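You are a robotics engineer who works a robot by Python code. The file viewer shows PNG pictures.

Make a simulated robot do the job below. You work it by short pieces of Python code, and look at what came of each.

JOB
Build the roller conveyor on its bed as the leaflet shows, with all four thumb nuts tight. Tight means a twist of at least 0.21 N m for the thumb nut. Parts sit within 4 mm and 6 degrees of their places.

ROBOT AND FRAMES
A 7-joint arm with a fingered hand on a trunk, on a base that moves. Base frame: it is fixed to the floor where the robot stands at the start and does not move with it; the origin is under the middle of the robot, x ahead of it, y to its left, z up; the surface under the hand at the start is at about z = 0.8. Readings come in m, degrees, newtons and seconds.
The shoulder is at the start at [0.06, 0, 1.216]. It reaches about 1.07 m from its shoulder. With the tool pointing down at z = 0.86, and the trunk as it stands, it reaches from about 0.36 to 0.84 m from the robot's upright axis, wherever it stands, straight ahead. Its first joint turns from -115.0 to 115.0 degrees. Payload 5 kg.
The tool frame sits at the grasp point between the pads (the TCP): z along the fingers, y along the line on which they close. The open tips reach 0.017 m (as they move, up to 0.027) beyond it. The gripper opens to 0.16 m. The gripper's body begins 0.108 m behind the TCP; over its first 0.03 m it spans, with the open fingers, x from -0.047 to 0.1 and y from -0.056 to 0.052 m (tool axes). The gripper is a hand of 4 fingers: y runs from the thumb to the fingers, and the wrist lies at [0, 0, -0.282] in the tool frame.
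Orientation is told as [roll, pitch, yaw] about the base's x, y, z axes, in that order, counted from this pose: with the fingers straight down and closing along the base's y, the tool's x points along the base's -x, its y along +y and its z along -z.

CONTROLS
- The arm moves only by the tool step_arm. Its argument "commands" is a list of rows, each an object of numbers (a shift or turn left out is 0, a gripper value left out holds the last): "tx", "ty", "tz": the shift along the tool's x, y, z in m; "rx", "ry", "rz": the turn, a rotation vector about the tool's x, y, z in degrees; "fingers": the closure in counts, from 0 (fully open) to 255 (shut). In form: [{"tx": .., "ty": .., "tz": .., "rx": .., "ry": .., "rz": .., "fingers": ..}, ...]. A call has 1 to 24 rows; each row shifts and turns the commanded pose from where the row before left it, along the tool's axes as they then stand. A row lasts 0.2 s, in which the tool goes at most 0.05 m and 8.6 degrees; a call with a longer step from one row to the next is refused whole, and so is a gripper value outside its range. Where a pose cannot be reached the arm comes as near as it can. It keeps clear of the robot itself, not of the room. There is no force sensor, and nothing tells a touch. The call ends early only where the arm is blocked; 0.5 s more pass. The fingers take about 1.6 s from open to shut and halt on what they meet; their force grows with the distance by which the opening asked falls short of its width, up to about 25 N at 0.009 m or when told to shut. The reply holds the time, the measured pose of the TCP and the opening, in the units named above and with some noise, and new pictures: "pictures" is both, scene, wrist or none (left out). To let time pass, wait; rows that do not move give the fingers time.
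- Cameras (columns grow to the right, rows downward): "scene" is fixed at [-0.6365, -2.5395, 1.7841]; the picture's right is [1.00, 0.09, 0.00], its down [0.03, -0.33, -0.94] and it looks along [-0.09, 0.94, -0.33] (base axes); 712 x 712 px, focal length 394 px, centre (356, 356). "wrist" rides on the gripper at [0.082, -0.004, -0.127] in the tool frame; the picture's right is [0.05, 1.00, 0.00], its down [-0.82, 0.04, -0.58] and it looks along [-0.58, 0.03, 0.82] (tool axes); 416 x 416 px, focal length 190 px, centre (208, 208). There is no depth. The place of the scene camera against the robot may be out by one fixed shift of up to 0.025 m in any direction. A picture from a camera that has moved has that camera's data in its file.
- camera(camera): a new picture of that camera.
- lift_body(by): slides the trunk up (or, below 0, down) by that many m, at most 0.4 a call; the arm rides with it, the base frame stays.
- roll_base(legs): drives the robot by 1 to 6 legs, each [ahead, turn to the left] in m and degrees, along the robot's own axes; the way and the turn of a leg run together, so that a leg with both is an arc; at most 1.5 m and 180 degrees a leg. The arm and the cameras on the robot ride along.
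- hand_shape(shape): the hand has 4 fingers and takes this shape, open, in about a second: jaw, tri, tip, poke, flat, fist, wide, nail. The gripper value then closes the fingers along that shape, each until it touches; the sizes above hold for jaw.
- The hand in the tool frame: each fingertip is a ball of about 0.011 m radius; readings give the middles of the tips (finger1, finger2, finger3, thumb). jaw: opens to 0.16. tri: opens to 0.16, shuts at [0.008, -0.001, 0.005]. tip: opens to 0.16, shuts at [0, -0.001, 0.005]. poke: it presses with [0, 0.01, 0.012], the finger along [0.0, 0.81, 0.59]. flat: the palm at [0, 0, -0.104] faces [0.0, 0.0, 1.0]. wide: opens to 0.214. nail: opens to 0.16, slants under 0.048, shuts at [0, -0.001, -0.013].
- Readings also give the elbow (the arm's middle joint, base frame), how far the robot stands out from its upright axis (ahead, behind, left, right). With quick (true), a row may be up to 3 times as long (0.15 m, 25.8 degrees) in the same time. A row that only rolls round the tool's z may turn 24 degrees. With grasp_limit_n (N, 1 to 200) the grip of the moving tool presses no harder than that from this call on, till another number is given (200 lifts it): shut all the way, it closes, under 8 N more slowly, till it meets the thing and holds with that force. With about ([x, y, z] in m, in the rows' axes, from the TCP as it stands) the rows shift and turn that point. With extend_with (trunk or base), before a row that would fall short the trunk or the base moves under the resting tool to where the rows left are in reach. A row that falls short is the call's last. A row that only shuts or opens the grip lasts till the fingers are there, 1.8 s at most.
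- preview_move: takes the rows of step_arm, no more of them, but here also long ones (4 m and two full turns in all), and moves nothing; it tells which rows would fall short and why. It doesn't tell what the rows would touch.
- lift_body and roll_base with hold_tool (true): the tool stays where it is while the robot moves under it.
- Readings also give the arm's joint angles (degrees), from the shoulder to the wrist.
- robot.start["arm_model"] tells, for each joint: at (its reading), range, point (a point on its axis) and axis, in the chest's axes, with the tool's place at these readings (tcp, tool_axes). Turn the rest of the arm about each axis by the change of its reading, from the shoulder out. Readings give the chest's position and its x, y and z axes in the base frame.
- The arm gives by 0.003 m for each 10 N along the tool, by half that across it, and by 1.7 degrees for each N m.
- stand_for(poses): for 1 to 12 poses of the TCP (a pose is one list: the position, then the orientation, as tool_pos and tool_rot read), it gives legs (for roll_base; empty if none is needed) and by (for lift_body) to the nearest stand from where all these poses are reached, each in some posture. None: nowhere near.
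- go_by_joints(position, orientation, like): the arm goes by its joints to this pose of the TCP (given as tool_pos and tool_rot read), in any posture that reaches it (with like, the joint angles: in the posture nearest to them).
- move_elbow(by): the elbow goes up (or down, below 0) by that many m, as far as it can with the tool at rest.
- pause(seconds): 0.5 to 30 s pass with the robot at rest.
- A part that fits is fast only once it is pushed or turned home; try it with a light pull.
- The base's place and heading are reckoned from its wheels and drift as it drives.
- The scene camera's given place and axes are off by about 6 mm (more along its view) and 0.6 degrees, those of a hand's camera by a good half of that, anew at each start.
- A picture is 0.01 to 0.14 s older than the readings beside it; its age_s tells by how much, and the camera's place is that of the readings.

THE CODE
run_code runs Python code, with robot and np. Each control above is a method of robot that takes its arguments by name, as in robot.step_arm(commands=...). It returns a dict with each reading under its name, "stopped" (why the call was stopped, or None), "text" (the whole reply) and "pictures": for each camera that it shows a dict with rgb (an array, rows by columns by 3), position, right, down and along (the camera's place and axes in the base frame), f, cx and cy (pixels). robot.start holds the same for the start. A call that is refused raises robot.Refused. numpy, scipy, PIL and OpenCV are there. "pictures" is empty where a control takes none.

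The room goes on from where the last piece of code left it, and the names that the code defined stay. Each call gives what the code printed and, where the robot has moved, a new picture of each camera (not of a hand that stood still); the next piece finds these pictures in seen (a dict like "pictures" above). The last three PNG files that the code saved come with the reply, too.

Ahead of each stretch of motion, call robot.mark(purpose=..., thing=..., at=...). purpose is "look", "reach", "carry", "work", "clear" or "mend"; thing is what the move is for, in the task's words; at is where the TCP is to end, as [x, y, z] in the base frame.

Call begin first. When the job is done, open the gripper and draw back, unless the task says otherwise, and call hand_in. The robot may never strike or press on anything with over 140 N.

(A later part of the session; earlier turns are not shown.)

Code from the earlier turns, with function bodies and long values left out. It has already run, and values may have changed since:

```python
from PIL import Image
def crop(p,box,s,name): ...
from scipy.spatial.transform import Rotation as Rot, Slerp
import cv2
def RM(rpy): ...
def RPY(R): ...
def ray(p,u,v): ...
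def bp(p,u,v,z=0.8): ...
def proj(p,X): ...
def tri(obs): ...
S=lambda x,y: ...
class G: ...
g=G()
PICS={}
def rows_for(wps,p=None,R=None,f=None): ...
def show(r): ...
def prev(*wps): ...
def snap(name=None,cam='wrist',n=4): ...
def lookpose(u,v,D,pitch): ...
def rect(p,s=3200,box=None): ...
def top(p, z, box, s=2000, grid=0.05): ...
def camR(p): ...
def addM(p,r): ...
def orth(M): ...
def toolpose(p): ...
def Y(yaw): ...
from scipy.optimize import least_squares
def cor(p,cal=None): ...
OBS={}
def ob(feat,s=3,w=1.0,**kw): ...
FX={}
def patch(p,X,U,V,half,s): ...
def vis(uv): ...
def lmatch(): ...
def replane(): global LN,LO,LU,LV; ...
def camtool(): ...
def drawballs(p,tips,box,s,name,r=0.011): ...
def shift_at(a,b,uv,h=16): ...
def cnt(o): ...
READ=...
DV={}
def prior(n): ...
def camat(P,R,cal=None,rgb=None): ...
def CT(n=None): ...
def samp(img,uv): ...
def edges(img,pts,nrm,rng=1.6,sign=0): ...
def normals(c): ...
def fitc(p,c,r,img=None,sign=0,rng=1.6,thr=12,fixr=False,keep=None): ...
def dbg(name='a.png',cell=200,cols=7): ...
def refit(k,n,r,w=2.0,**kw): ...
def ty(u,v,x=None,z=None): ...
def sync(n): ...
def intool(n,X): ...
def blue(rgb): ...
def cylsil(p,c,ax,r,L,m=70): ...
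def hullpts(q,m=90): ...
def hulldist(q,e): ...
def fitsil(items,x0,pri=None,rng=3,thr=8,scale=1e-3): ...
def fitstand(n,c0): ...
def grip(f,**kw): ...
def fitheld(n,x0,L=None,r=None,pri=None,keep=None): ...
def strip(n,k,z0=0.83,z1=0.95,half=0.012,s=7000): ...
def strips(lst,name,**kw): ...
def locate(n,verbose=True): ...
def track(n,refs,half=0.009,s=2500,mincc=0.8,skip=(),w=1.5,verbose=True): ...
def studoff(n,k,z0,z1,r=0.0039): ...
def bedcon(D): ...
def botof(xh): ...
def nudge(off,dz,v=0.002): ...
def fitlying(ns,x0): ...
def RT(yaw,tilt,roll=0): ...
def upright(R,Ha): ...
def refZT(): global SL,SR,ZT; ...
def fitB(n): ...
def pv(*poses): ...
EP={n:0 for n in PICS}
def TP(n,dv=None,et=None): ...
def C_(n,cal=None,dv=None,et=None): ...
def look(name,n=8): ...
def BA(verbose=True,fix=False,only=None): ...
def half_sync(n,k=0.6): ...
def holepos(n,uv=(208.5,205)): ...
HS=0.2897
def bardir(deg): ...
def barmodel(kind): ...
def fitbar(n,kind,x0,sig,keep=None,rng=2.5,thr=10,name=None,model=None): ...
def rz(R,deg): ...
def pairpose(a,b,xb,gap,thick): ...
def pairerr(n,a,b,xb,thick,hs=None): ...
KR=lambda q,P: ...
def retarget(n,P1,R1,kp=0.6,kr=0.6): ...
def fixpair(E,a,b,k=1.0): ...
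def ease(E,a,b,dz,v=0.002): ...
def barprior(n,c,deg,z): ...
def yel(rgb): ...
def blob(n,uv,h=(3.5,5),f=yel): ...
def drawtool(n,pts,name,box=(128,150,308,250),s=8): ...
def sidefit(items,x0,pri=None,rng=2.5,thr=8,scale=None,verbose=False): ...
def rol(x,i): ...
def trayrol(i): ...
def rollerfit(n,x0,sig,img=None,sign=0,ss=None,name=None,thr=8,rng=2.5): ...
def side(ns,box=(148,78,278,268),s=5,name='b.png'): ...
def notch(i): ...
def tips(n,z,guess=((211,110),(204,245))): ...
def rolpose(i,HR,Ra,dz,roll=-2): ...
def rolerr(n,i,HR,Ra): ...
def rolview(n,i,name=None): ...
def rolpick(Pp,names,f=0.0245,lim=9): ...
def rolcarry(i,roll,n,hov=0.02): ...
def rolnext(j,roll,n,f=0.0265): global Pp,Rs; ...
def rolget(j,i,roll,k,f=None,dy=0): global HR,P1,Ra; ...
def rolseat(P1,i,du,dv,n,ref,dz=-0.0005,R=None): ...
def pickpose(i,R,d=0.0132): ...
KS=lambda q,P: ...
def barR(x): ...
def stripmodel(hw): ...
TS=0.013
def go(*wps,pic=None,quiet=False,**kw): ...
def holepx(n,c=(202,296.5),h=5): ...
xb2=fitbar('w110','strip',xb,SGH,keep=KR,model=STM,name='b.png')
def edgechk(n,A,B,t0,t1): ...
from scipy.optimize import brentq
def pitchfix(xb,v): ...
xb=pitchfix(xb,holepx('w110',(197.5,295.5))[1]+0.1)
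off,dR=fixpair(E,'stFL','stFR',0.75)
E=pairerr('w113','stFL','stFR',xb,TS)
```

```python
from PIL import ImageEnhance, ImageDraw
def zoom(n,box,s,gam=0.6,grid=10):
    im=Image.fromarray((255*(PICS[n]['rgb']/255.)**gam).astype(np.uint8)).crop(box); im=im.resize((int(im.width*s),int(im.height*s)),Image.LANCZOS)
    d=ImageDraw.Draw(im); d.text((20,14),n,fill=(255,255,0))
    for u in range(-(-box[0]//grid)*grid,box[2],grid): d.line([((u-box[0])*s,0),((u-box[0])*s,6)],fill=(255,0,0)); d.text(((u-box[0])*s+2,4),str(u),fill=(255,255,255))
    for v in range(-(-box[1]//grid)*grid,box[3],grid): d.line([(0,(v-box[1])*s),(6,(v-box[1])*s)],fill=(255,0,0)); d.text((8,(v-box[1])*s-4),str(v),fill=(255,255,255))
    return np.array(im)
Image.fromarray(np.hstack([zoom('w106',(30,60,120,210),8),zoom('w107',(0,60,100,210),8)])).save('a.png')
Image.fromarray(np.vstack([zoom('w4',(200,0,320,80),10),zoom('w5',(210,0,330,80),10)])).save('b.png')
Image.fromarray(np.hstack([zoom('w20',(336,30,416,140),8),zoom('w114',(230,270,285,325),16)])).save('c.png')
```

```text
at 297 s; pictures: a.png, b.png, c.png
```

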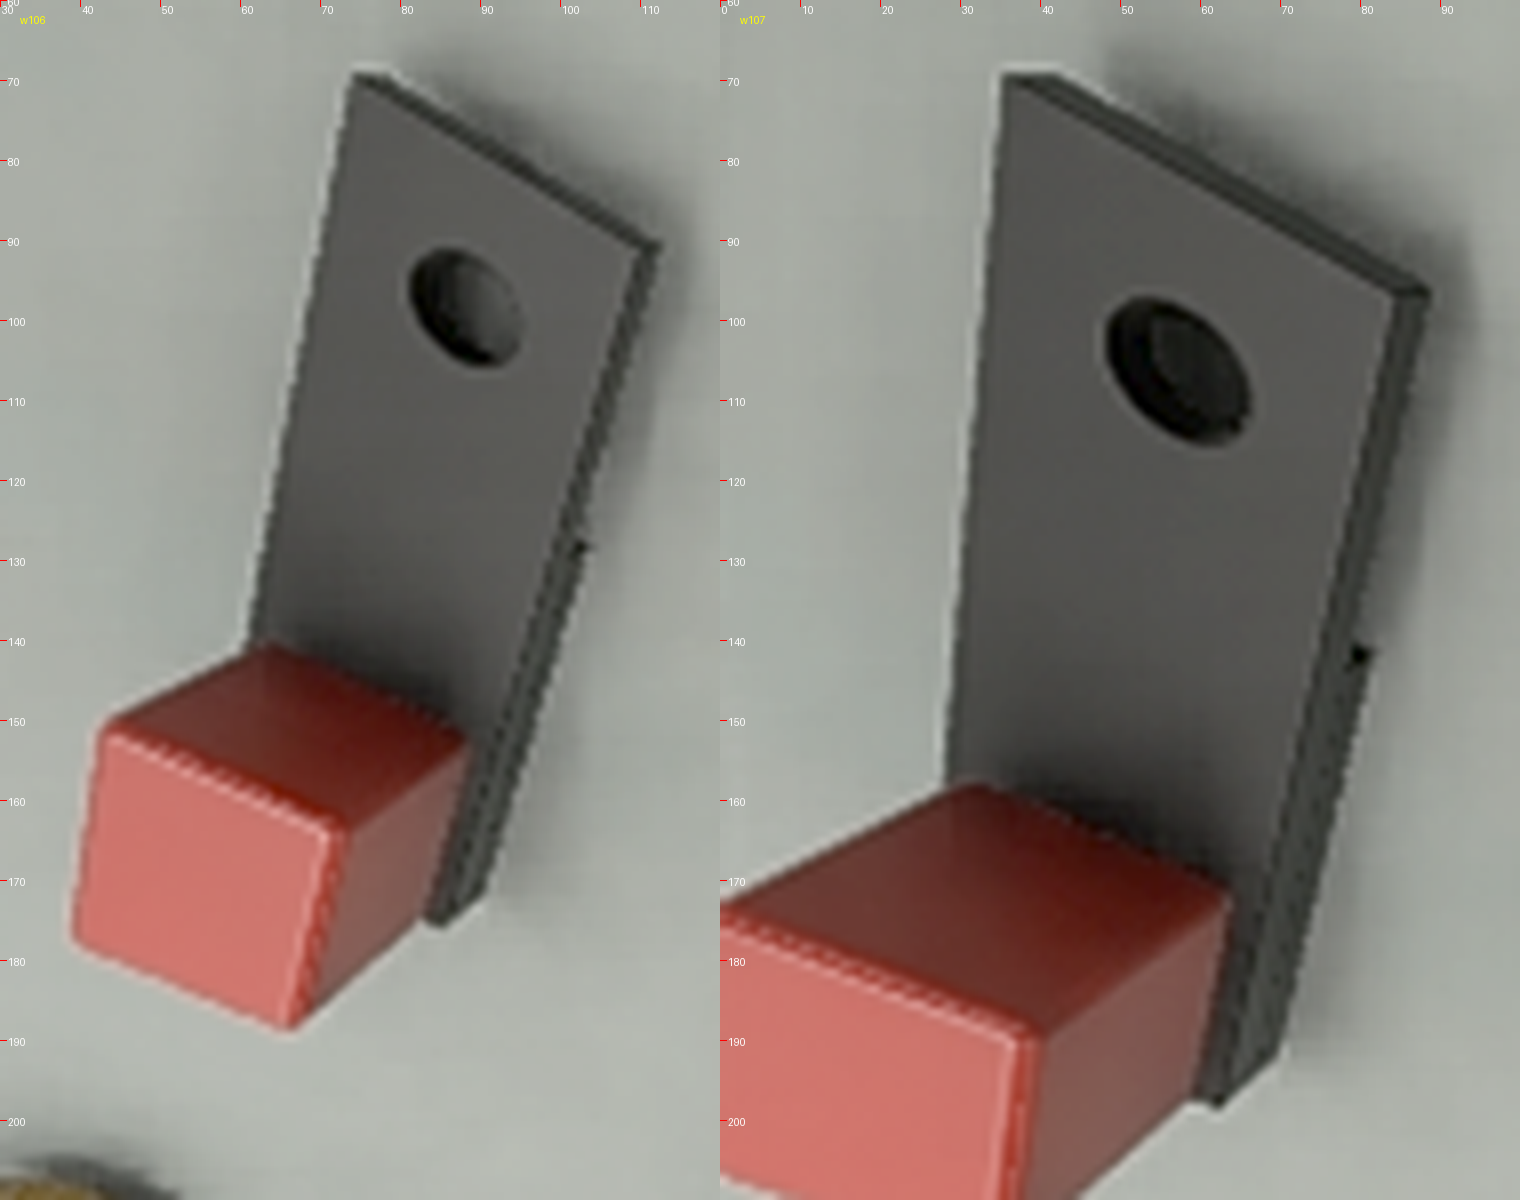

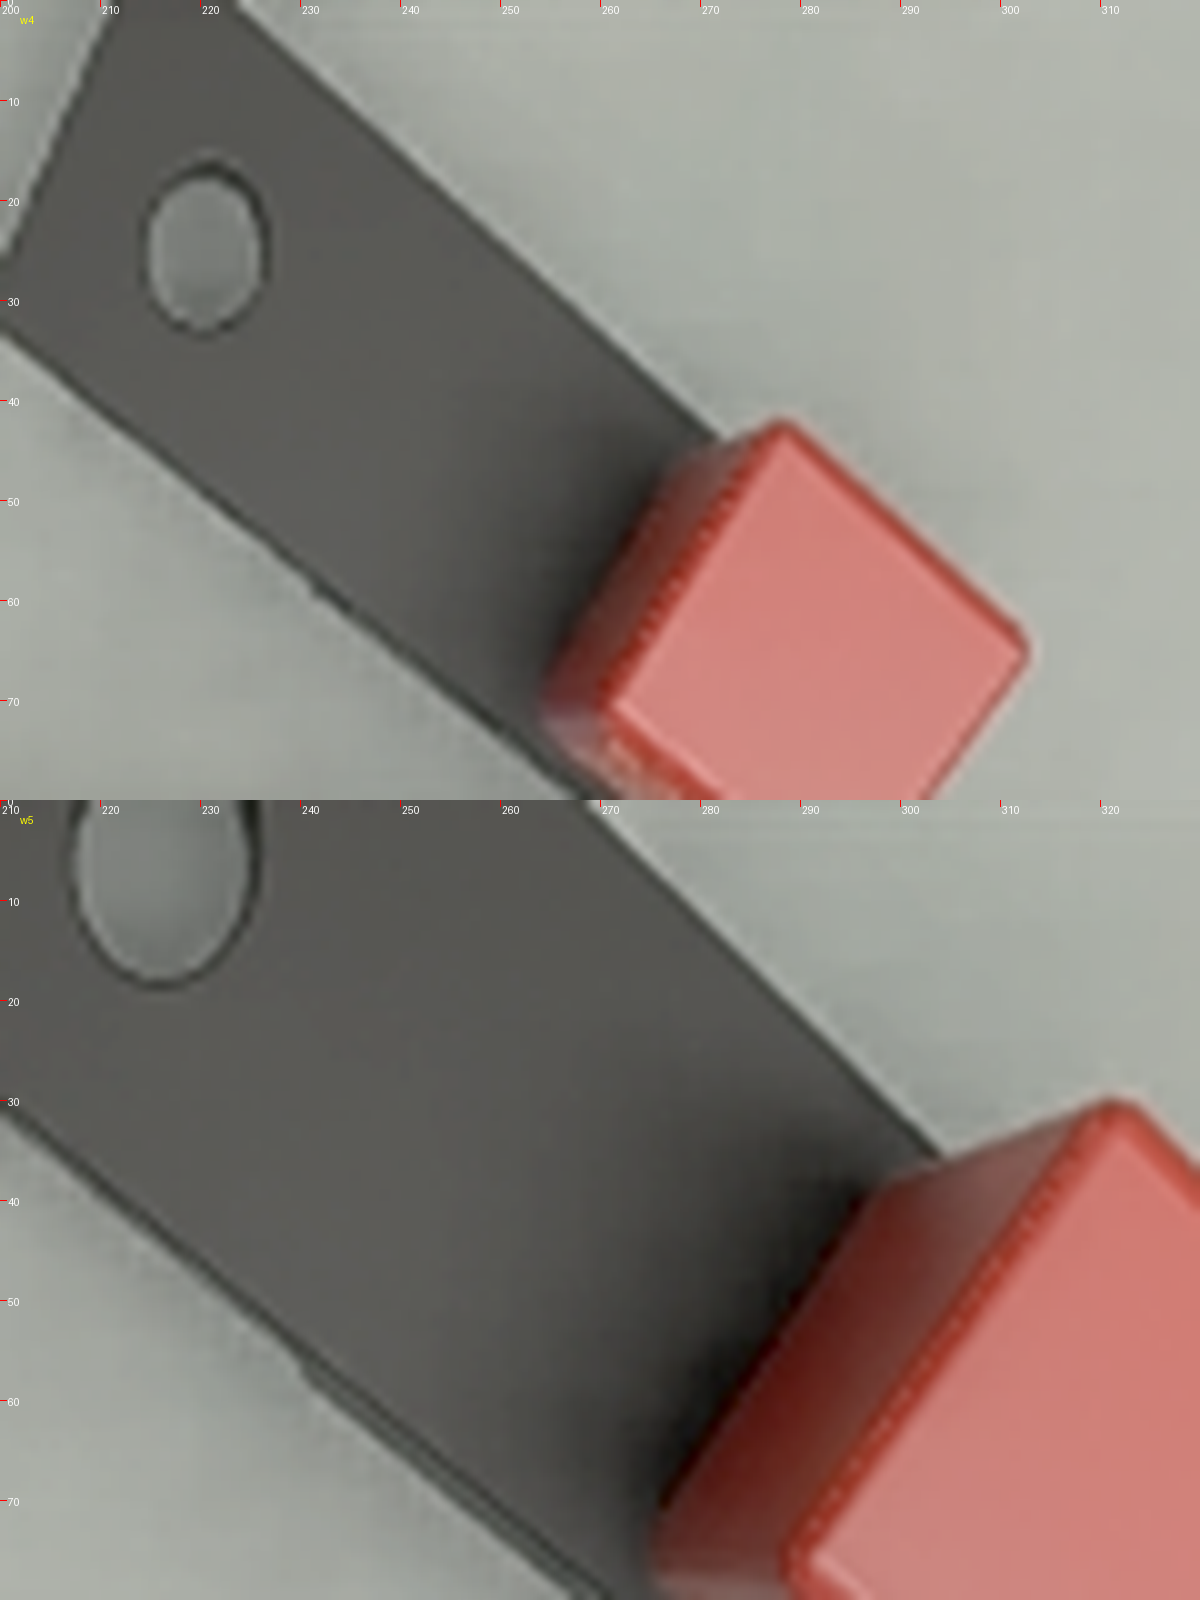

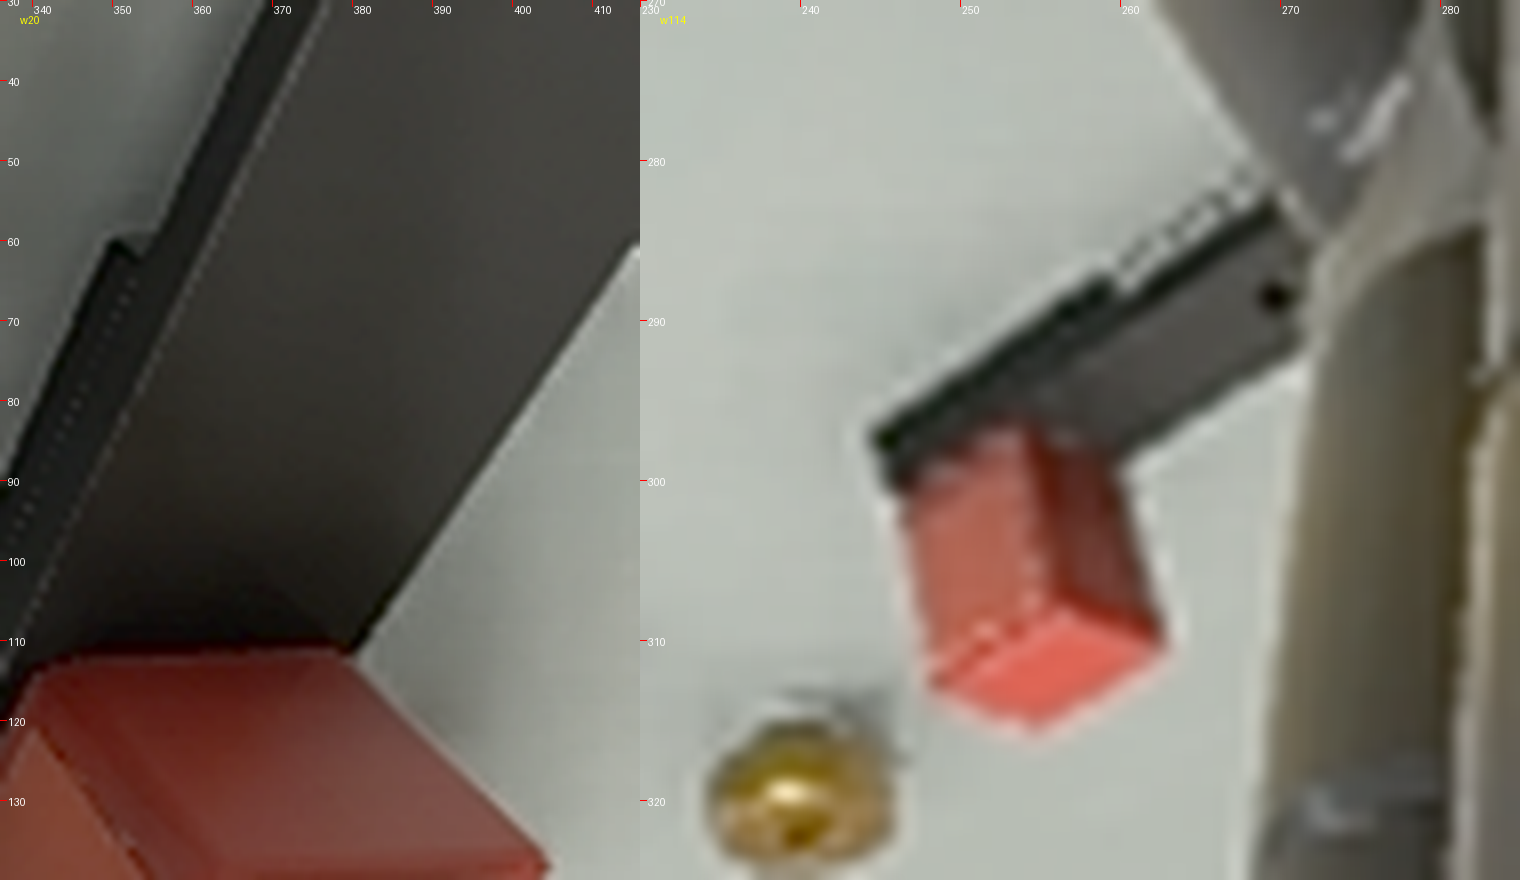

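```python
track('w106',['w4','w5','w6','w3','w20','w110']); track('w107',['w106','w4','w5','w6','w3'])
# bracket frame: u from the hole toward the block, v = z x u
BO={'A':{'w106':(74.2,69.3),'w107':(35.3,69.5)},'B':{'w106':(109.6,91.3),'w107':(84,97.3)},
 'H':{'w106':(88.3,98.3),'w107':(57.3,106.3),'w4':(220.5,24.8),'w5':(226.5,5.8)},
 'C':{'w106':(85,175.8),'w107':(62.2,198.3)},
 'D':{'w106':(42.3,150.3),'w4':(260.3,70.5),'w5':(288,76),'w114':(254.7,308)},'E':{'w106':(73.3,163.2),'w107':(40.3,189.5),'w4':(278.3,41.5),'w5':(321.5,29.3),'w114':(263,310.3)},
 'F':{'w106':(66.3,189.2),'w4':(303.3,65),'w114':(254.8,316.2)},'G':{'w106':(38.7,177.7),'w114':(247.8,312.8)},
 'Bb':{'w106':(112.7,90.2),'w107':(89.2,96.3)},'Lf':{'w106':(103.7,128),'w107':(81.7,141.5)},'Ln':{'w20':(350.3,59.5),'w5':(240,57)},'Cb':{'w106':(90.5,172),'w107':(69.8,192)},
 'Eb':{'w106':(88.6,152.3),'w107':(64.2,171.5)}}
names='x y yaw wp e0 e1 zp b0 b1 wb zb zu zl l0'.split()
def brpts(p):
    d=dict(zip(names,p)); u=np.array([np.cos(d['yaw']),np.sin(d['yaw']),0]); v=np.array([-u[1],u[0],0]); o=np.array([d['x'],d['y'],0]); f=lambda a,b,z:o+a*u+b*v+[0,0,z]
    return dict(A=f(-d['e0'],-d['wp'],d['zp']),B=f(-d['e0'],d['wp'],d['zp']),H=f(0,0,d['zp']),C=f(d['e1'],d['wp'],d['zp']),D=f(d['b0'],-d['wb'],d['zb']),E=f(d['b0'],d['wb'],d['zb']),F=f(d['b1'],d['wb'],d['zb']),G=f(d['b1'],-d['wb'],d['zb']),
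      Bb=f(-d['e0'],d['wp'],d['zu']),Lf=f(d['l0'],d['wp'],d['zl']),Ln=f(d['l0'],-d['wp'],d['zl']),Cb=f(d['e1'],d['wp'],d['zl']),Eb=f(d['b0'],d['wb'],d['zp']))
p0=np.array([0.762,-0.203,np.radians(-108),0.013,0.014,0.068,0.81,0.045,0.067,0.011,0.84,0.806,0.801,0.025])
cams={n:C_(n) for n in ('w106','w107','w4','w5','w20','w114')}
res=lambda p:np.concatenate([proj(cams[n],brpts(p)[k])-uv for k in BO for n,uv in BO[k].items()])
s=least_squares(res,p0,loss='soft_l1',x_scale=[1e-3]*2+[.01]+[1e-3]*11); BR=dict(zip(names,s.x)); print({k:round(float(v),4) for k,v in BR.items()},np.degrees(BR['yaw'])); print(np.round(s.fun.reshape(-1,2),1).tolist())
```

```text
locate w106 dv [-0.01  1.8  -0.86  0.03 -0.05 -0.06] {'nutB': [0.0, -0.1]}
no features
{'x': 0.7623, 'y': -0.2059, 'yaw': -2.014, 'wp': 0.0122, 'e0': 0.0172, 'e1': 0.0651, 'zp': 0.8118, 'b0': 0.0392, 'b1': 0.0641, 'wb': 0.0105, 'zb': 0.8403, 'zu': 0.8051, 'zl': 0.8012, 'l0': 0.0203} -115.39140223981256
[[1.0, 1.6], [0.4, 0.1], [0.3, 0.3], [-0.6, -1.1], [-0.4, 5.7], [-0.9, 5.9], [-0.6, -0.3], [-0.8, -1.4], [1.3, 0.9], [0.4, 0.2], [0.3, 1.8], [-6.6, 0.4], [-8.5, 0.8], [2.4, 0.4], [0.0, 2.6], [-2.0, 2.1], [-5.1, 0.3], [-6.7, 0.1], [1.1, 0.6], [1.6, 0.7], [-7.1, 0.7], [1.4, -0.6], [0.6, 0.7], [1.5, 0.5], [0.5, 0.7], [-0.4, -1.2], [-0.8, 4.3], [-1.4, 4.2], [-0.1, -2.6], [-1.7, 0.8], [0.9, -0.0], [0.2, -0.3], [2.0, 0.8], [1.1, 0.1]]
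at 297 s; pictures: none, as the robot has not moved
```

```python
DV.pop('w106',None); OBS['nutB'].pop('w106',None)
cams={n:C_(n) for n in ('w106','w107','w4','w5','w20','w114')}
def res(p):
    q=p[:14].copy(); q2=q.copy(); q2[:3]+=p[14:17]
    return np.concatenate([proj(cams[n],brpts(q2 if n in('w4','w5','w20') else q)[k])-uv for k in BO for n,uv in BO[k].items()])
s=least_squares(res,np.r_[p0,0,0,0],loss='soft_l1',x_scale=[1e-3]*2+[.01]+[1e-3]*13+[.01]); BR=dict(zip(names,s.x)); print({k:round(float(v),4) for k,v in BR.items()},np.degrees(BR['yaw']),s.x[14:]); print(np.round(s.fun.reshape(-1,2),1).tolist())
print({n:EP.get(n) for n in cams})
for k in ('nutB','nutC','nutA'):
    print(k,FX[k],[ (n,proj(C_(n),FX[k]).round(1).tolist()) for n in ('w106','w107','w109','w114')])
```

```text
{'x': 0.7623, 'y': -0.204, 'yaw': -2.0205, 'wp': 0.0126, 'e0': 0.0141, 'e1': 0.0694, 'zp': 0.8101, 'b0': 0.0427, 'b1': 0.07, 'wb': 0.0103, 'zb': 0.8378, 'zu': 0.8036, 'zl': 0.7996, 'l0': 0.0203} -115.76769451728283 [ 0.0001 -0.0024  0.0668]
[[0.2, -1.0], [-0.1, 1.2], [0.3, -1.3], [-0.2, 0.6], [0.0, -0.3], [-0.3, 1.9], [-0.2, 0.0], [-0.2, -0.6], [0.6, -0.5], [0.0, 1.0], [0.8, -1.0], [-0.5, 0.3], [0.6, 0.7], [1.3, -0.6], [-0.5, -0.3], [-1.9, 1.4], [-0.4, -0.1], [0.3, -0.1], [-0.2, -0.3], [0.4, -0.4], [0.7, 0.0], [-0.6, -1.1], [0.5, -0.2], [-0.3, -0.0], [0.4, -0.8], [-0.2, 0.5], [-0.1, -0.7], [-0.6, 1.1], [-0.4, -1.1], [0.4, 0.3], [0.2, -1.2], [-0.4, 0.6], [0.9, -1.3], [0.2, 0.2]]
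{'w106': 1, 'w107': 1, 'w4': 0, 'w5': 0, 'w20': 0, 'w114': 1}
nutB [ 0.6754 -0.3322  0.8144] [('w106', [33.2, 221.2]), ('w107', [4.6, 250.5]), ('w109', [18.0, 236.9]), ('w114', [219.5, 315.9])]
nutC [ 0.7355 -0.3546  0.8145] [('w106', [94.8, 238.8]), ('w107', [78.8, 267.8]), ('w109', [86.5, 254.3]), ('w114', [240.3, 321.2])]
nutA [ 0.7304 -0.1099  0.8145] [('w106', [-40.0, -142.1]), ('w107', [-182.7, -258.9]), ('w109', [-108.4, -199.6]), ('w114', [272.3, 260.1])]
at 297 s; pictures: none, as the robot has not moved
```

```python
ub=np.array([np.cos(BR['yaw']),np.sin(BR['yaw']),0]); cb=np.array([BR['x'],BR['y'],0])+0.056*ub
Rb=RT(np.degrees(BR['yaw']),0,-2.5); Pp=cb+[0,0,0.833]+np.r_[Rb[:2,1],0]*0.001; print(Pp,Rb[:,0])
robot.mark(purpose='reach',thing='red reflector bracket',at=Pp.tolist())
go(dict(p=g.p+[0.001,0,0.02],v=0.02),dict(p=g.p+[0.012,-0.01,0.06],v=0.04),dict(p=[0.635,-0.04,0.992],f=cnt(0.042),R=RT(-92,0,-2.5)),dict(p=[0.70,-0.18,0.965],R=RT(-112,0,-2.5)),dict(p=Pp+[-0.004,0.01,0.075],R=Rb,v=0.035),dict(p=Pp+[0,0,0.04],v=0.013),dict(n=1))
look('w115'); crop(PICS['w115'],(108,0,308,260),5,'a.png')
```

```text
[ 0.7388 -0.2548  0.833 ] [0.4347 0.9006 0.    ]
t 301.0 pos [0.7381, -0.2511, 0.8703] rot [2.3, 0.2, -115.4] open 0.0419 stop None | err mm [-0.7  3.7 -2.7] deg [0.3 0.1 0.4] J [-1.5, 47.6, -37.9, 84.5, 14.6, 66.9, -37.2]
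w115 tool [ 0.7375 -0.2524  0.8703] [   2.27    0.07 -115.46] err mm [-1.3  2.5 -2.7] deg [0.17 0.18 0.31]
at 301 s; pictures: scene, wrist, a.png
```

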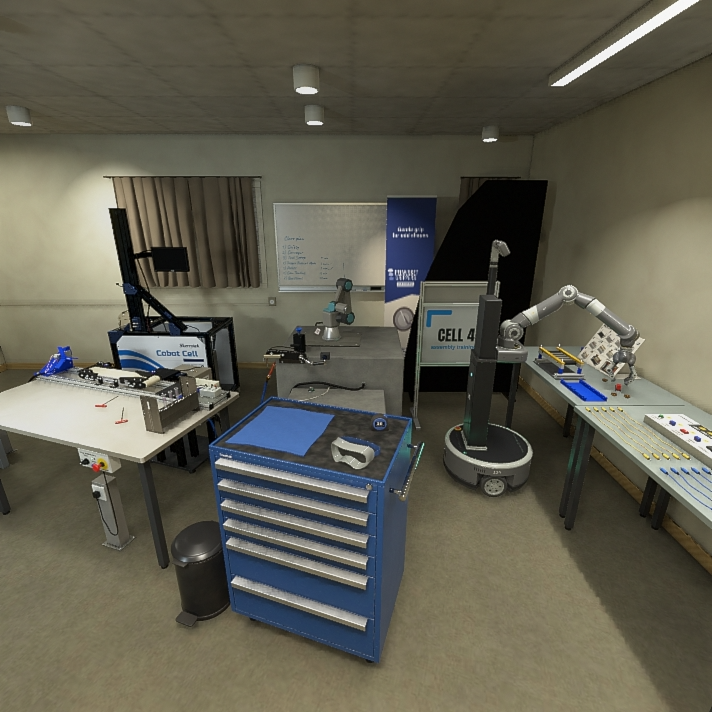

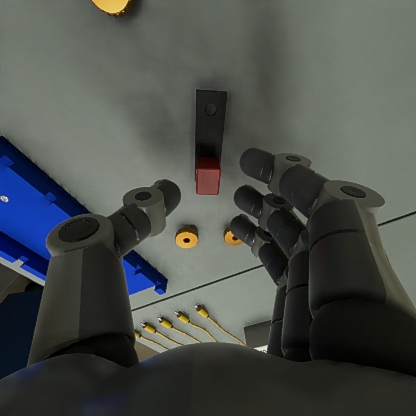

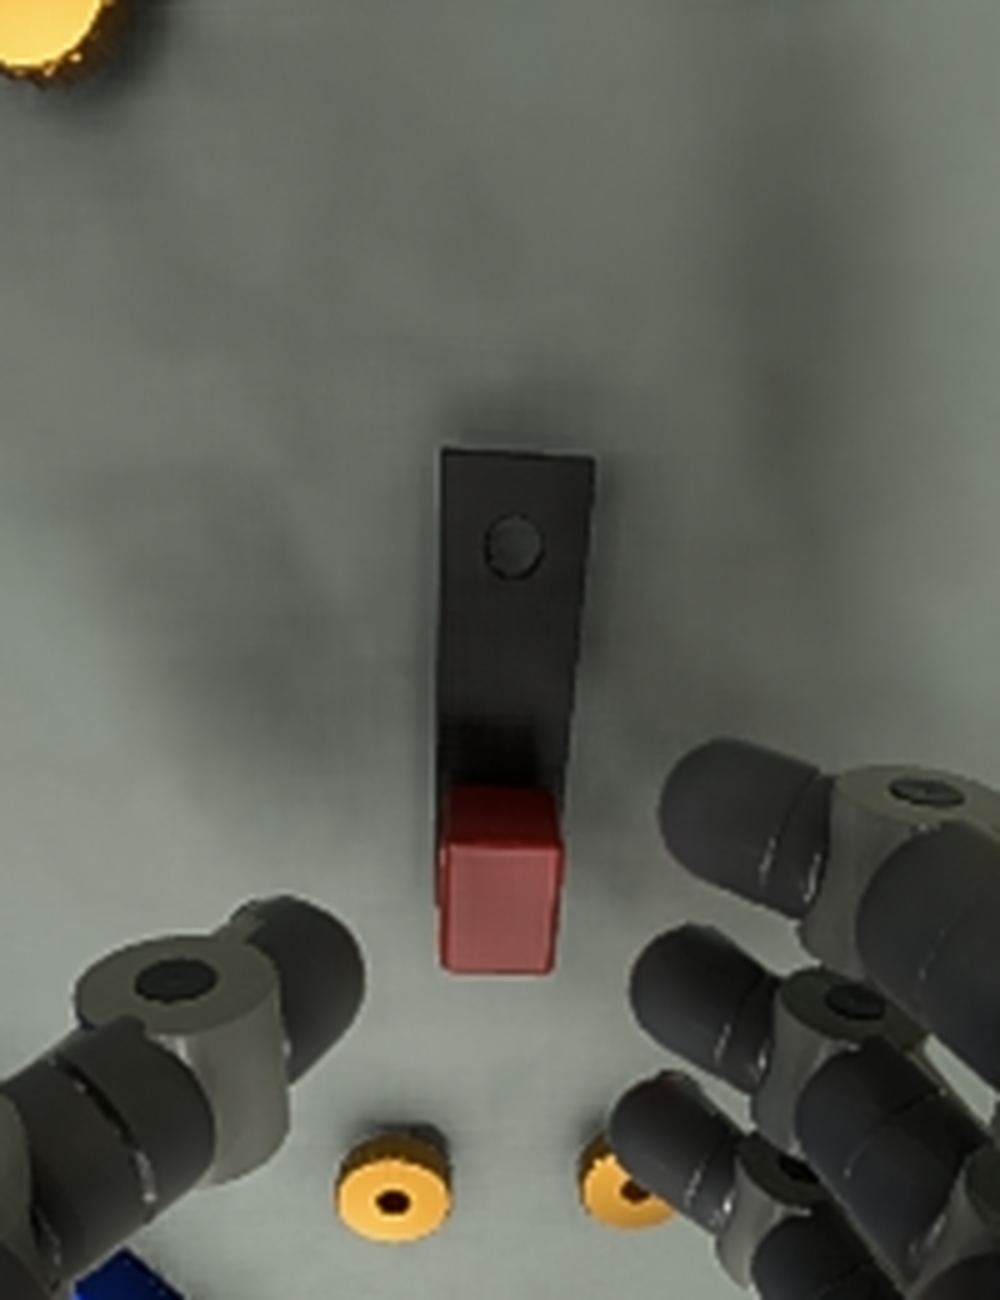

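```python
def seg(a,b,n): 
    a,b=np.array(a,float),np.array(b,float); t=np.linspace(0,1,n)[:,None]; return a+(b-a)*t,np.tile((b-a)/np.linalg.norm(b-a),(n,1))
def circ(c,r,n=24,a0=0,a1=2*np.pi):
    a=np.linspace(a0,a1,n,endpoint=False); return np.array(c)+r*np.c_[np.cos(a),np.sin(a),0*a],np.c_[-np.sin(a),np.cos(a),0*a]
def mk(*parts): return np.vstack([p[0] for p in parts]),np.vstack([p[1] for p in parts]),np.concatenate([[i]*len(p[0]) for i,p in enumerate(parts)])
def fitmod(c,M,t0,R0,sig,rng=2.5,thr=6,name=None,box=None,gam=0.6,S_=6,verbose=True,keep=None):
    """pose (t,R) of an edge model in the frame of camera dict c; sig: 3 m + 3 deg (frame axes)"""
    P,T,G_=M; sig=np.array(sig,float); x=np.zeros(6); img=(255*(c['rgb']/255.)**gam)
    f=lambda x,P=P:proj(c,P@(Rot.from_rotvec(x[3:],degrees=True).as_matrix()@R0).T+t0+x[:3])
    for it in range(7):
        q=f(x); t=f(x,P+T*1e-4)-q; nr=np.stack([t[:,1],-t[:,0]],1); nr/=np.linalg.norm(nr,axis=1)[:,None]
        ins=(q.min(1)>3)&(q.max(1)<413)&(q[:,1]<338)
        if keep: ins&=keep(q,P)
        off,m=edges(img,np.clip(q,0,416),nr,rng if it<3 else 1.0); ok=ins&(m>thr); e=q+off[:,None]*nr; w=np.ones(len(P))
        for k in range(4):
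            s=least_squares(lambda y:np.r_[(((f(y)-e)*nr).sum(1)*w)[ok]/0.6,y/sig],x,x_scale=[1e-3]*3+[.3]*3); x=s.x
            r=((f(x)-e)*nr).sum(1); w=1/np.sqrt(1+(r/0.4)**2)
    if verbose: print('fit d',(x[:3]*1000).round(2),x[3:].round(2),'n',[int((ok&(G_==k)).sum()) for k in range(G_.max()+1)],'med',[round(float(np.median(r[ok&(G_==k)])),2) if (ok&(G_==k)).any() else None for k in range(G_.max()+1)])
    if name:
        q=f(x); box=box or tuple(int(v) for v in np.r_[np.clip(q.min(0)-15,0,416),np.clip(q.max(0)+15,0,416)])
        im=np.array(Image.fromarray(img.astype(np.uint8)).crop(box).resize(((box[2]-box[0])*S_,(box[3]-box[1])*S_),Image.LANCZOS))
        for a in (q[ins]-box[:2])*S_: cv2.circle(im,(int(a[0]),int(a[1])),1,(0,255,0),-1)
        Image.fromarray(im).save(name)
    return t0+x[:3],Rot.from_rotvec(x[3:],degrees=True).as_matrix()@R0
# frame: origin at the hole on the plate's top, x toward the block, z up
def brmodel(wp=0.0126,e0=0.0141,b0=0.0427,b1=0.070,wb=0.0103,h=0.0277,rh=0.005):
    return mk(seg([-e0+.002,wp,0],[0.036,wp,0],14),seg([-e0+.002,-wp,0],[0.036,-wp,0],14),seg([-e0,-wp+.002,0],[-e0,wp-.002,0],8),circ([0,0,0],rh),
      seg([b0+.003,wb,h],[b1-.003,wb,h],7),seg([b0+.003,-wb,h],[b1-.003,-wb,h],7),seg([b1,-wb+.003,h],[b1,wb-.003,h],6))
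Rz=lambda a:Rot.from_euler('z',a,degrees=True).as_matrix()
BRM=brmodel()
tb,Rbr=fitmod(C_('w115'),BRM,np.array([BR['x'],BR['y'],0.8101]),Rz(np.degrees(BR['yaw'])),[.004,.004,.0005,.2,.2,3],name='b.png',rng=3)
print(tb,np.degrees(np.arctan2(Rbr[1,0],Rbr[0,0])))
print('block in tool',intool('w115',tb+Rbr@[0.0563,0,0.0277]))
```

```text
fit d [0.15 0.37 0.04] [-0.02 -0.04 -0.58] n [6, 14, 8, 23, 7, 5, 6] med [-0.67, -0.07, -0.11, -0.6, 0.2, 0.01, 0.08]
[ 0.7624 -0.2036  0.8101] -116.345452652781
block in tool [-0.0016 -0.0006  0.0325]
at 301 s; pictures: b.png
```

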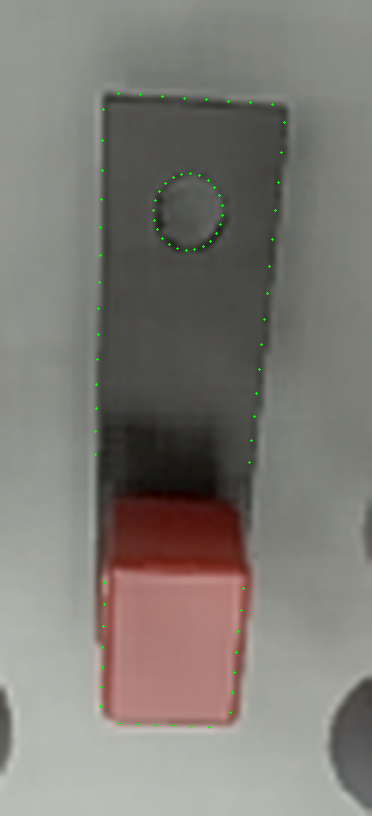

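```python
BRM=brmodel(wp=0.0130,rh=0.0047)
tb,Rbr=fitmod(C_('w115'),BRM,tb,Rbr,[.004,.004,.0005,.2,.2,3]); yb=np.degrees(np.arctan2(Rbr[1,0],Rbr[0,0])); print(tb,yb)
P,R=TP('w115'); cbk=tb+Rbr@[0.055,0,0]
Rb=Rz(yb-RPY(R)[2])@g.R
want=np.r_[cbk[:2],0.832]+np.r_[R[:2,1],0]*0.0012
Pp=g.p+(want-P); Pp[:2]+=0.3*(P-g.p)[:2]; Pp[2]=0.8335; print(want,Pp)
go(dict(p=Pp+[0,0,0.018],v=0.011,R=Rb),dict(p=Pp,v=0.006),dict(n=1))
look('w116')
def totool(n,t,R_): P,R=TP(n); return R.T@(t-P),R.T@R_
t1,R1_=fitmod(CT('w116'),BRM,*totool('w116',tb,Rbr),[.003,.003,.0005,.2,.2,1]); print(t1,t1+R1_@[0.0563,0,0.0277])
assert abs((t1+R1_@[0.0563,0,0.0177])[1]+0.001)<0.0025
grip(255,grasp_limit_n=7); look('w117')
t2,R2_=fitmod(CT('w117'),BRM,t1,R1_,[.003,.003,.0005,1,1,2],rng=4)
robot.mark(purpose='carry',thing='red reflector bracket',at=[0.563,0.158,0.943])
go(dict(p=g.p+[0,0,0.006],v=0.003),dict(p=g.p+[0,0,0.02],v=0.007),grasp_limit_n=18)
look('w118')
t3,R3_=fitmod(CT('w118'),BRM,t2,R2_,[.001,.002,.001,3,3,2],rng=3,name='a.png'); print(t3)
side(['w116','w117','w118'],(150,70,270,230),5)
```

```text
fit d [ 0.32 -0.08  0.03] [-0.04 -0.05 -0.07] n [14, 14, 8, 23, 2, 5, 6] med [-0.18, -0.17, 0.03, -0.29, 0.43, 0.25, 0.12]
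[ 0.7627 -0.2037  0.8102] -116.41284117655539
[ 0.7394 -0.2535  0.832 ] [ 0.7403 -0.2552  0.8335]
t 302.3 pos [0.7428, -0.2539, 0.8312] rot [2.1, 0.1, -116.4] open 0.0419 stop None | err mm [ 2.5  1.3 -2.3] deg [0.3 0.3 0.3] J [-0.4, 51.0, -36.3, 84.2, 17.5, 63.2, -36.1]
w116 tool [ 0.741  -0.254   0.8321] [   2.1     0.07 -116.46] err mm [ 0.8  1.2 -1.4] deg [0.24 0.33 0.26]
fit d [ 0.42  0.33 -0.28] [ 0.08 -0.05 -0.92] n [14, 14, 8, 20, 7, 2, 6] med [0.09, 0.05, -0.01, -0.15, -0.2, -0.06, 0.11]
[ 0.0551 -0.0035  0.0216] [-0.0011 -0.0015 -0.0062]
t 303.8 pos [0.7428, -0.2537, 0.8312] rot [2.1, 0.1, -116.4] open 0.018 stop None | err mm [ 2.5  1.5 -2.3] deg [0.3 0.3 0.3] J [-0.4, 51.0, -36.3, 84.2, 17.6, 63.2, -36.1]
[[0.0302, 0.0127, 0.0068], [-0.0004, 0.0199, 0.0063], [-0.03, 0.0159, 0.0066], [-0.0004, -0.0233, 0.0038]]
w117 tool [ 0.7411 -0.2539  0.8321] [   2.11    0.07 -116.46] err mm [ 0.8  1.3 -1.4] deg [0.23 0.32 0.26]
fit d [-0.01  0.61  0.03] [-0.76 -0.23 -0.4 ] n [10, 14, 8, 18, 6, 6, 6] med [0.12, -0.23, -0.02, -0.13, -0.01, 0.23, 0.04]
t 305.1 pos [0.7408, -0.2538, 0.8523] rot [2.1, 0.1, -116.4] open 0.0099 stop None | err mm [ 0.5  1.4 -1.2] deg [0.3 0.3 0.3] J [-0.7, 49.3, -36.9, 84.2, 15.8, 65.1, -36.2]
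w118 tool [ 0.7398 -0.2546  0.8523] [   2.18    0.05 -116.42] err mm [-0.5  0.6 -1.2] deg [0.18 0.26 0.3 ]
fit d [-1.54 -0.66  1.09] [ 1.15  3.53 -3.47] n [5, 10, 3, 19, 7, 4, 4] med [0.53, -0.29, 0.43, -0.14, -0.07, -0.02, -0.1]
[ 0.0536 -0.0035  0.0227]
at 305 s; pictures: scene, wrist, a.png, b.png
```

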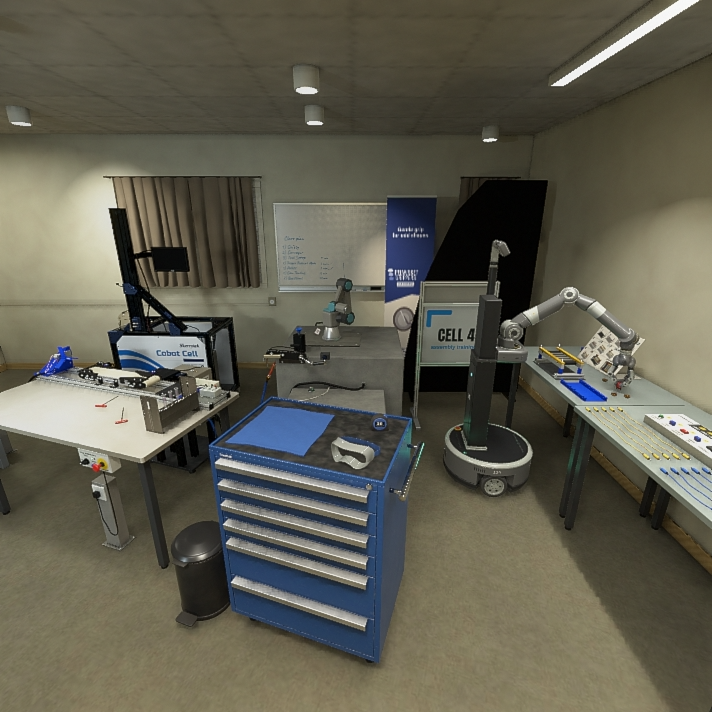

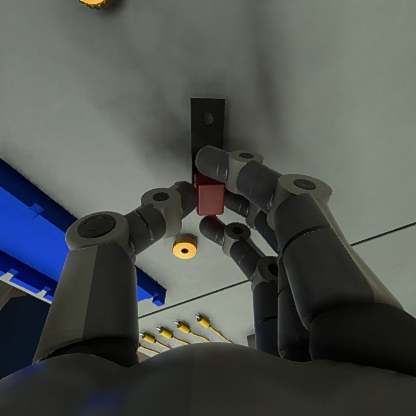

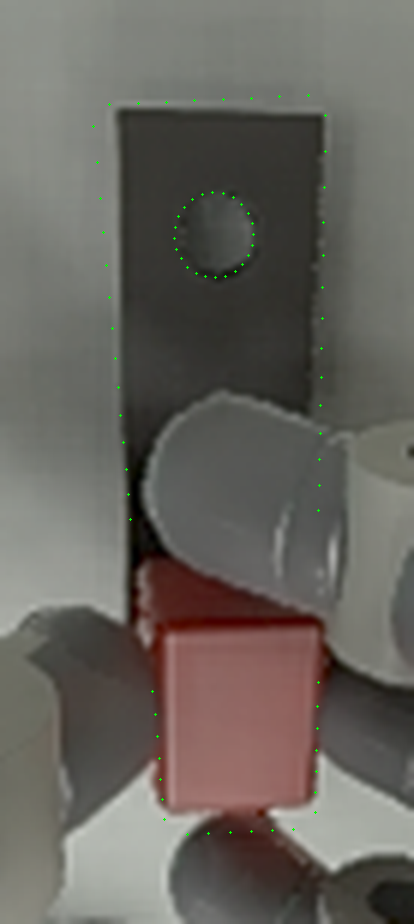

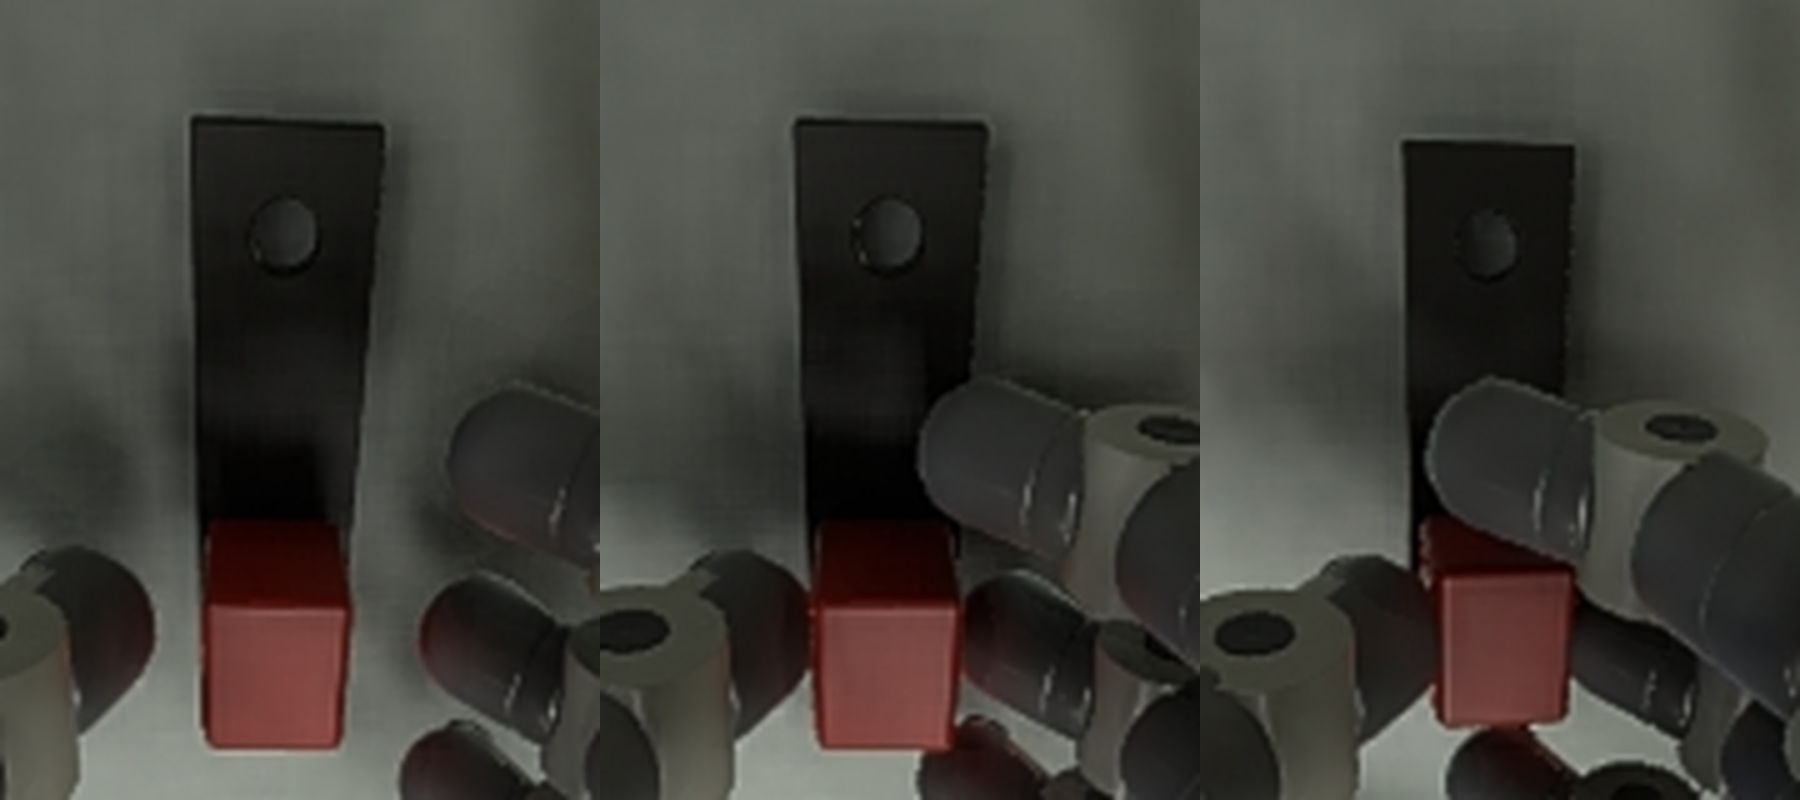

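```python
print(g.last['fingertips'])
piv=np.array([0,-0.001,0.005])
BRM2=mk(seg([-0.012,0.013,0],[0.016,0.013,0],10),seg([-0.012,-0.013,0],[0.036,-0.013,0],14),seg([-0.0141,-0.011,0],[-0.0141,0.011,0],8),circ([0,0,0],0.0047),seg([0.046,0.0103,0.0277],[0.067,0.0103,0.0277],7),seg([0.046,-0.0103,0.0277],[0.067,-0.0103,0.0277],7),seg([0.07,-0.007,0.0277],[0.07,0.007,0.0277],6))
for ang in (-12,-17):
    Q=Rot.from_euler('y',ang,degrees=True).as_matrix()
    t3,R3_=fitmod(CT('w118'),BRM2,piv+Q@(t2-piv),Q@R2_,[.003,.003,.003,6,6,4],rng=3,name='a.png'); P,R=TP('w118'); print(t3,P+R@t3,Rot.from_matrix(R3_@R2_.T).as_rotvec(degrees=True), [ (P+R@(t3+R3_@v)).round(4) for v in ([-0.0141,0.013,-0.0064],[-0.0141,-0.013,-0.0064],[0.069,0,-0.0105])])
```

```text
[[0.0305, 0.0006, 0.0046], [0.0009, 0.0221, 0.0076], [-0.0296, 0.0032, 0.0035], [0.0006, -0.0181, 0.0034]]
fit d [ 0.73 -0.11  4.65] [ 4.57 -2.83  0.25] n [10, 14, 8, 24, 4, 3, 3] med [0.04, -0.1, 0.05, -0.21, -0.04, 0.03, -0.1]
[ 0.0512 -0.003   0.0374] [ 0.7612 -0.208   0.8149] [  4.5831 -14.8268  -0.2315] [array([ 0.7775, -0.2026,  0.8041]), array([ 0.7541, -0.1913,  0.806 ]), array([ 0.7315, -0.2707,  0.8227])]
fit d [ 3.28 -0.11  0.68] [4.41 1.87 0.42] n [10, 14, 8, 24, 6, 3, 4] med [0.01, -0.07, -0.0, -0.21, 0.07, -0.02, 0.15]
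[ 0.0511 -0.003   0.0377] [ 0.7612 -0.208   0.8146] [  4.4351 -15.1224  -0.2346] [array([ 0.7775, -0.2027,  0.8038]), array([ 0.7541, -0.1914,  0.8055]), array([ 0.7315, -0.2707,  0.8227])]
at 305 s; pictures: a.png
```

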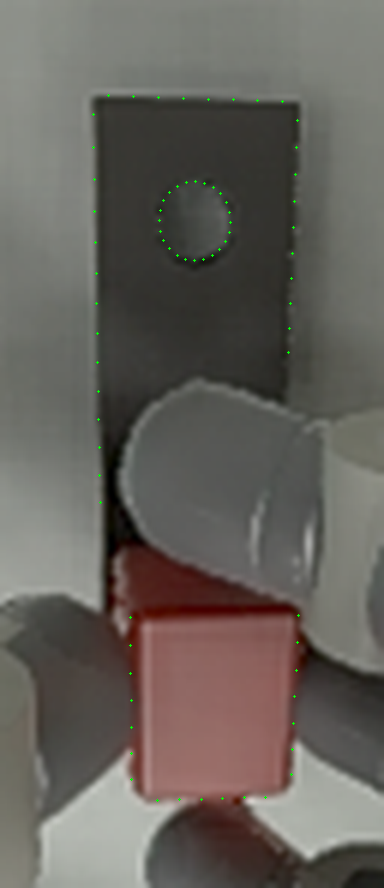

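```python
crop(PICS['w30'],(0,0,416,416),3,'a.png'); crop(PICS['w28'],(0,0,416,416),3,'b.png'); crop(PICS['w27'],(0,0,416,416),3,'c.png')
for y in (-0.056,0.056):
    for x in (-0.006,0,0.006): print(x,y,proj(CT(),np.array([x,y,0.021])).round(0)*3)
print(PICS['w30']['tips'])
```

```text
-0.006 -0.056 [432. 570.]
0 -0.056 [429. 552.]
0.006 -0.056 [426. 534.]
-0.006 0.056 [810. 588.]
0 0.056 [816. 570.]
0.006 0.056 [822. 552.]
[[0.0304, 0.1136, -0.0063], [0.0002, 0.0204, 0.0059], [-0.0298, 0.1146, -0.0059], [0.0001, -0.0206, 0.004]]
at 305 s; pictures: a.png, b.png, c.png
```

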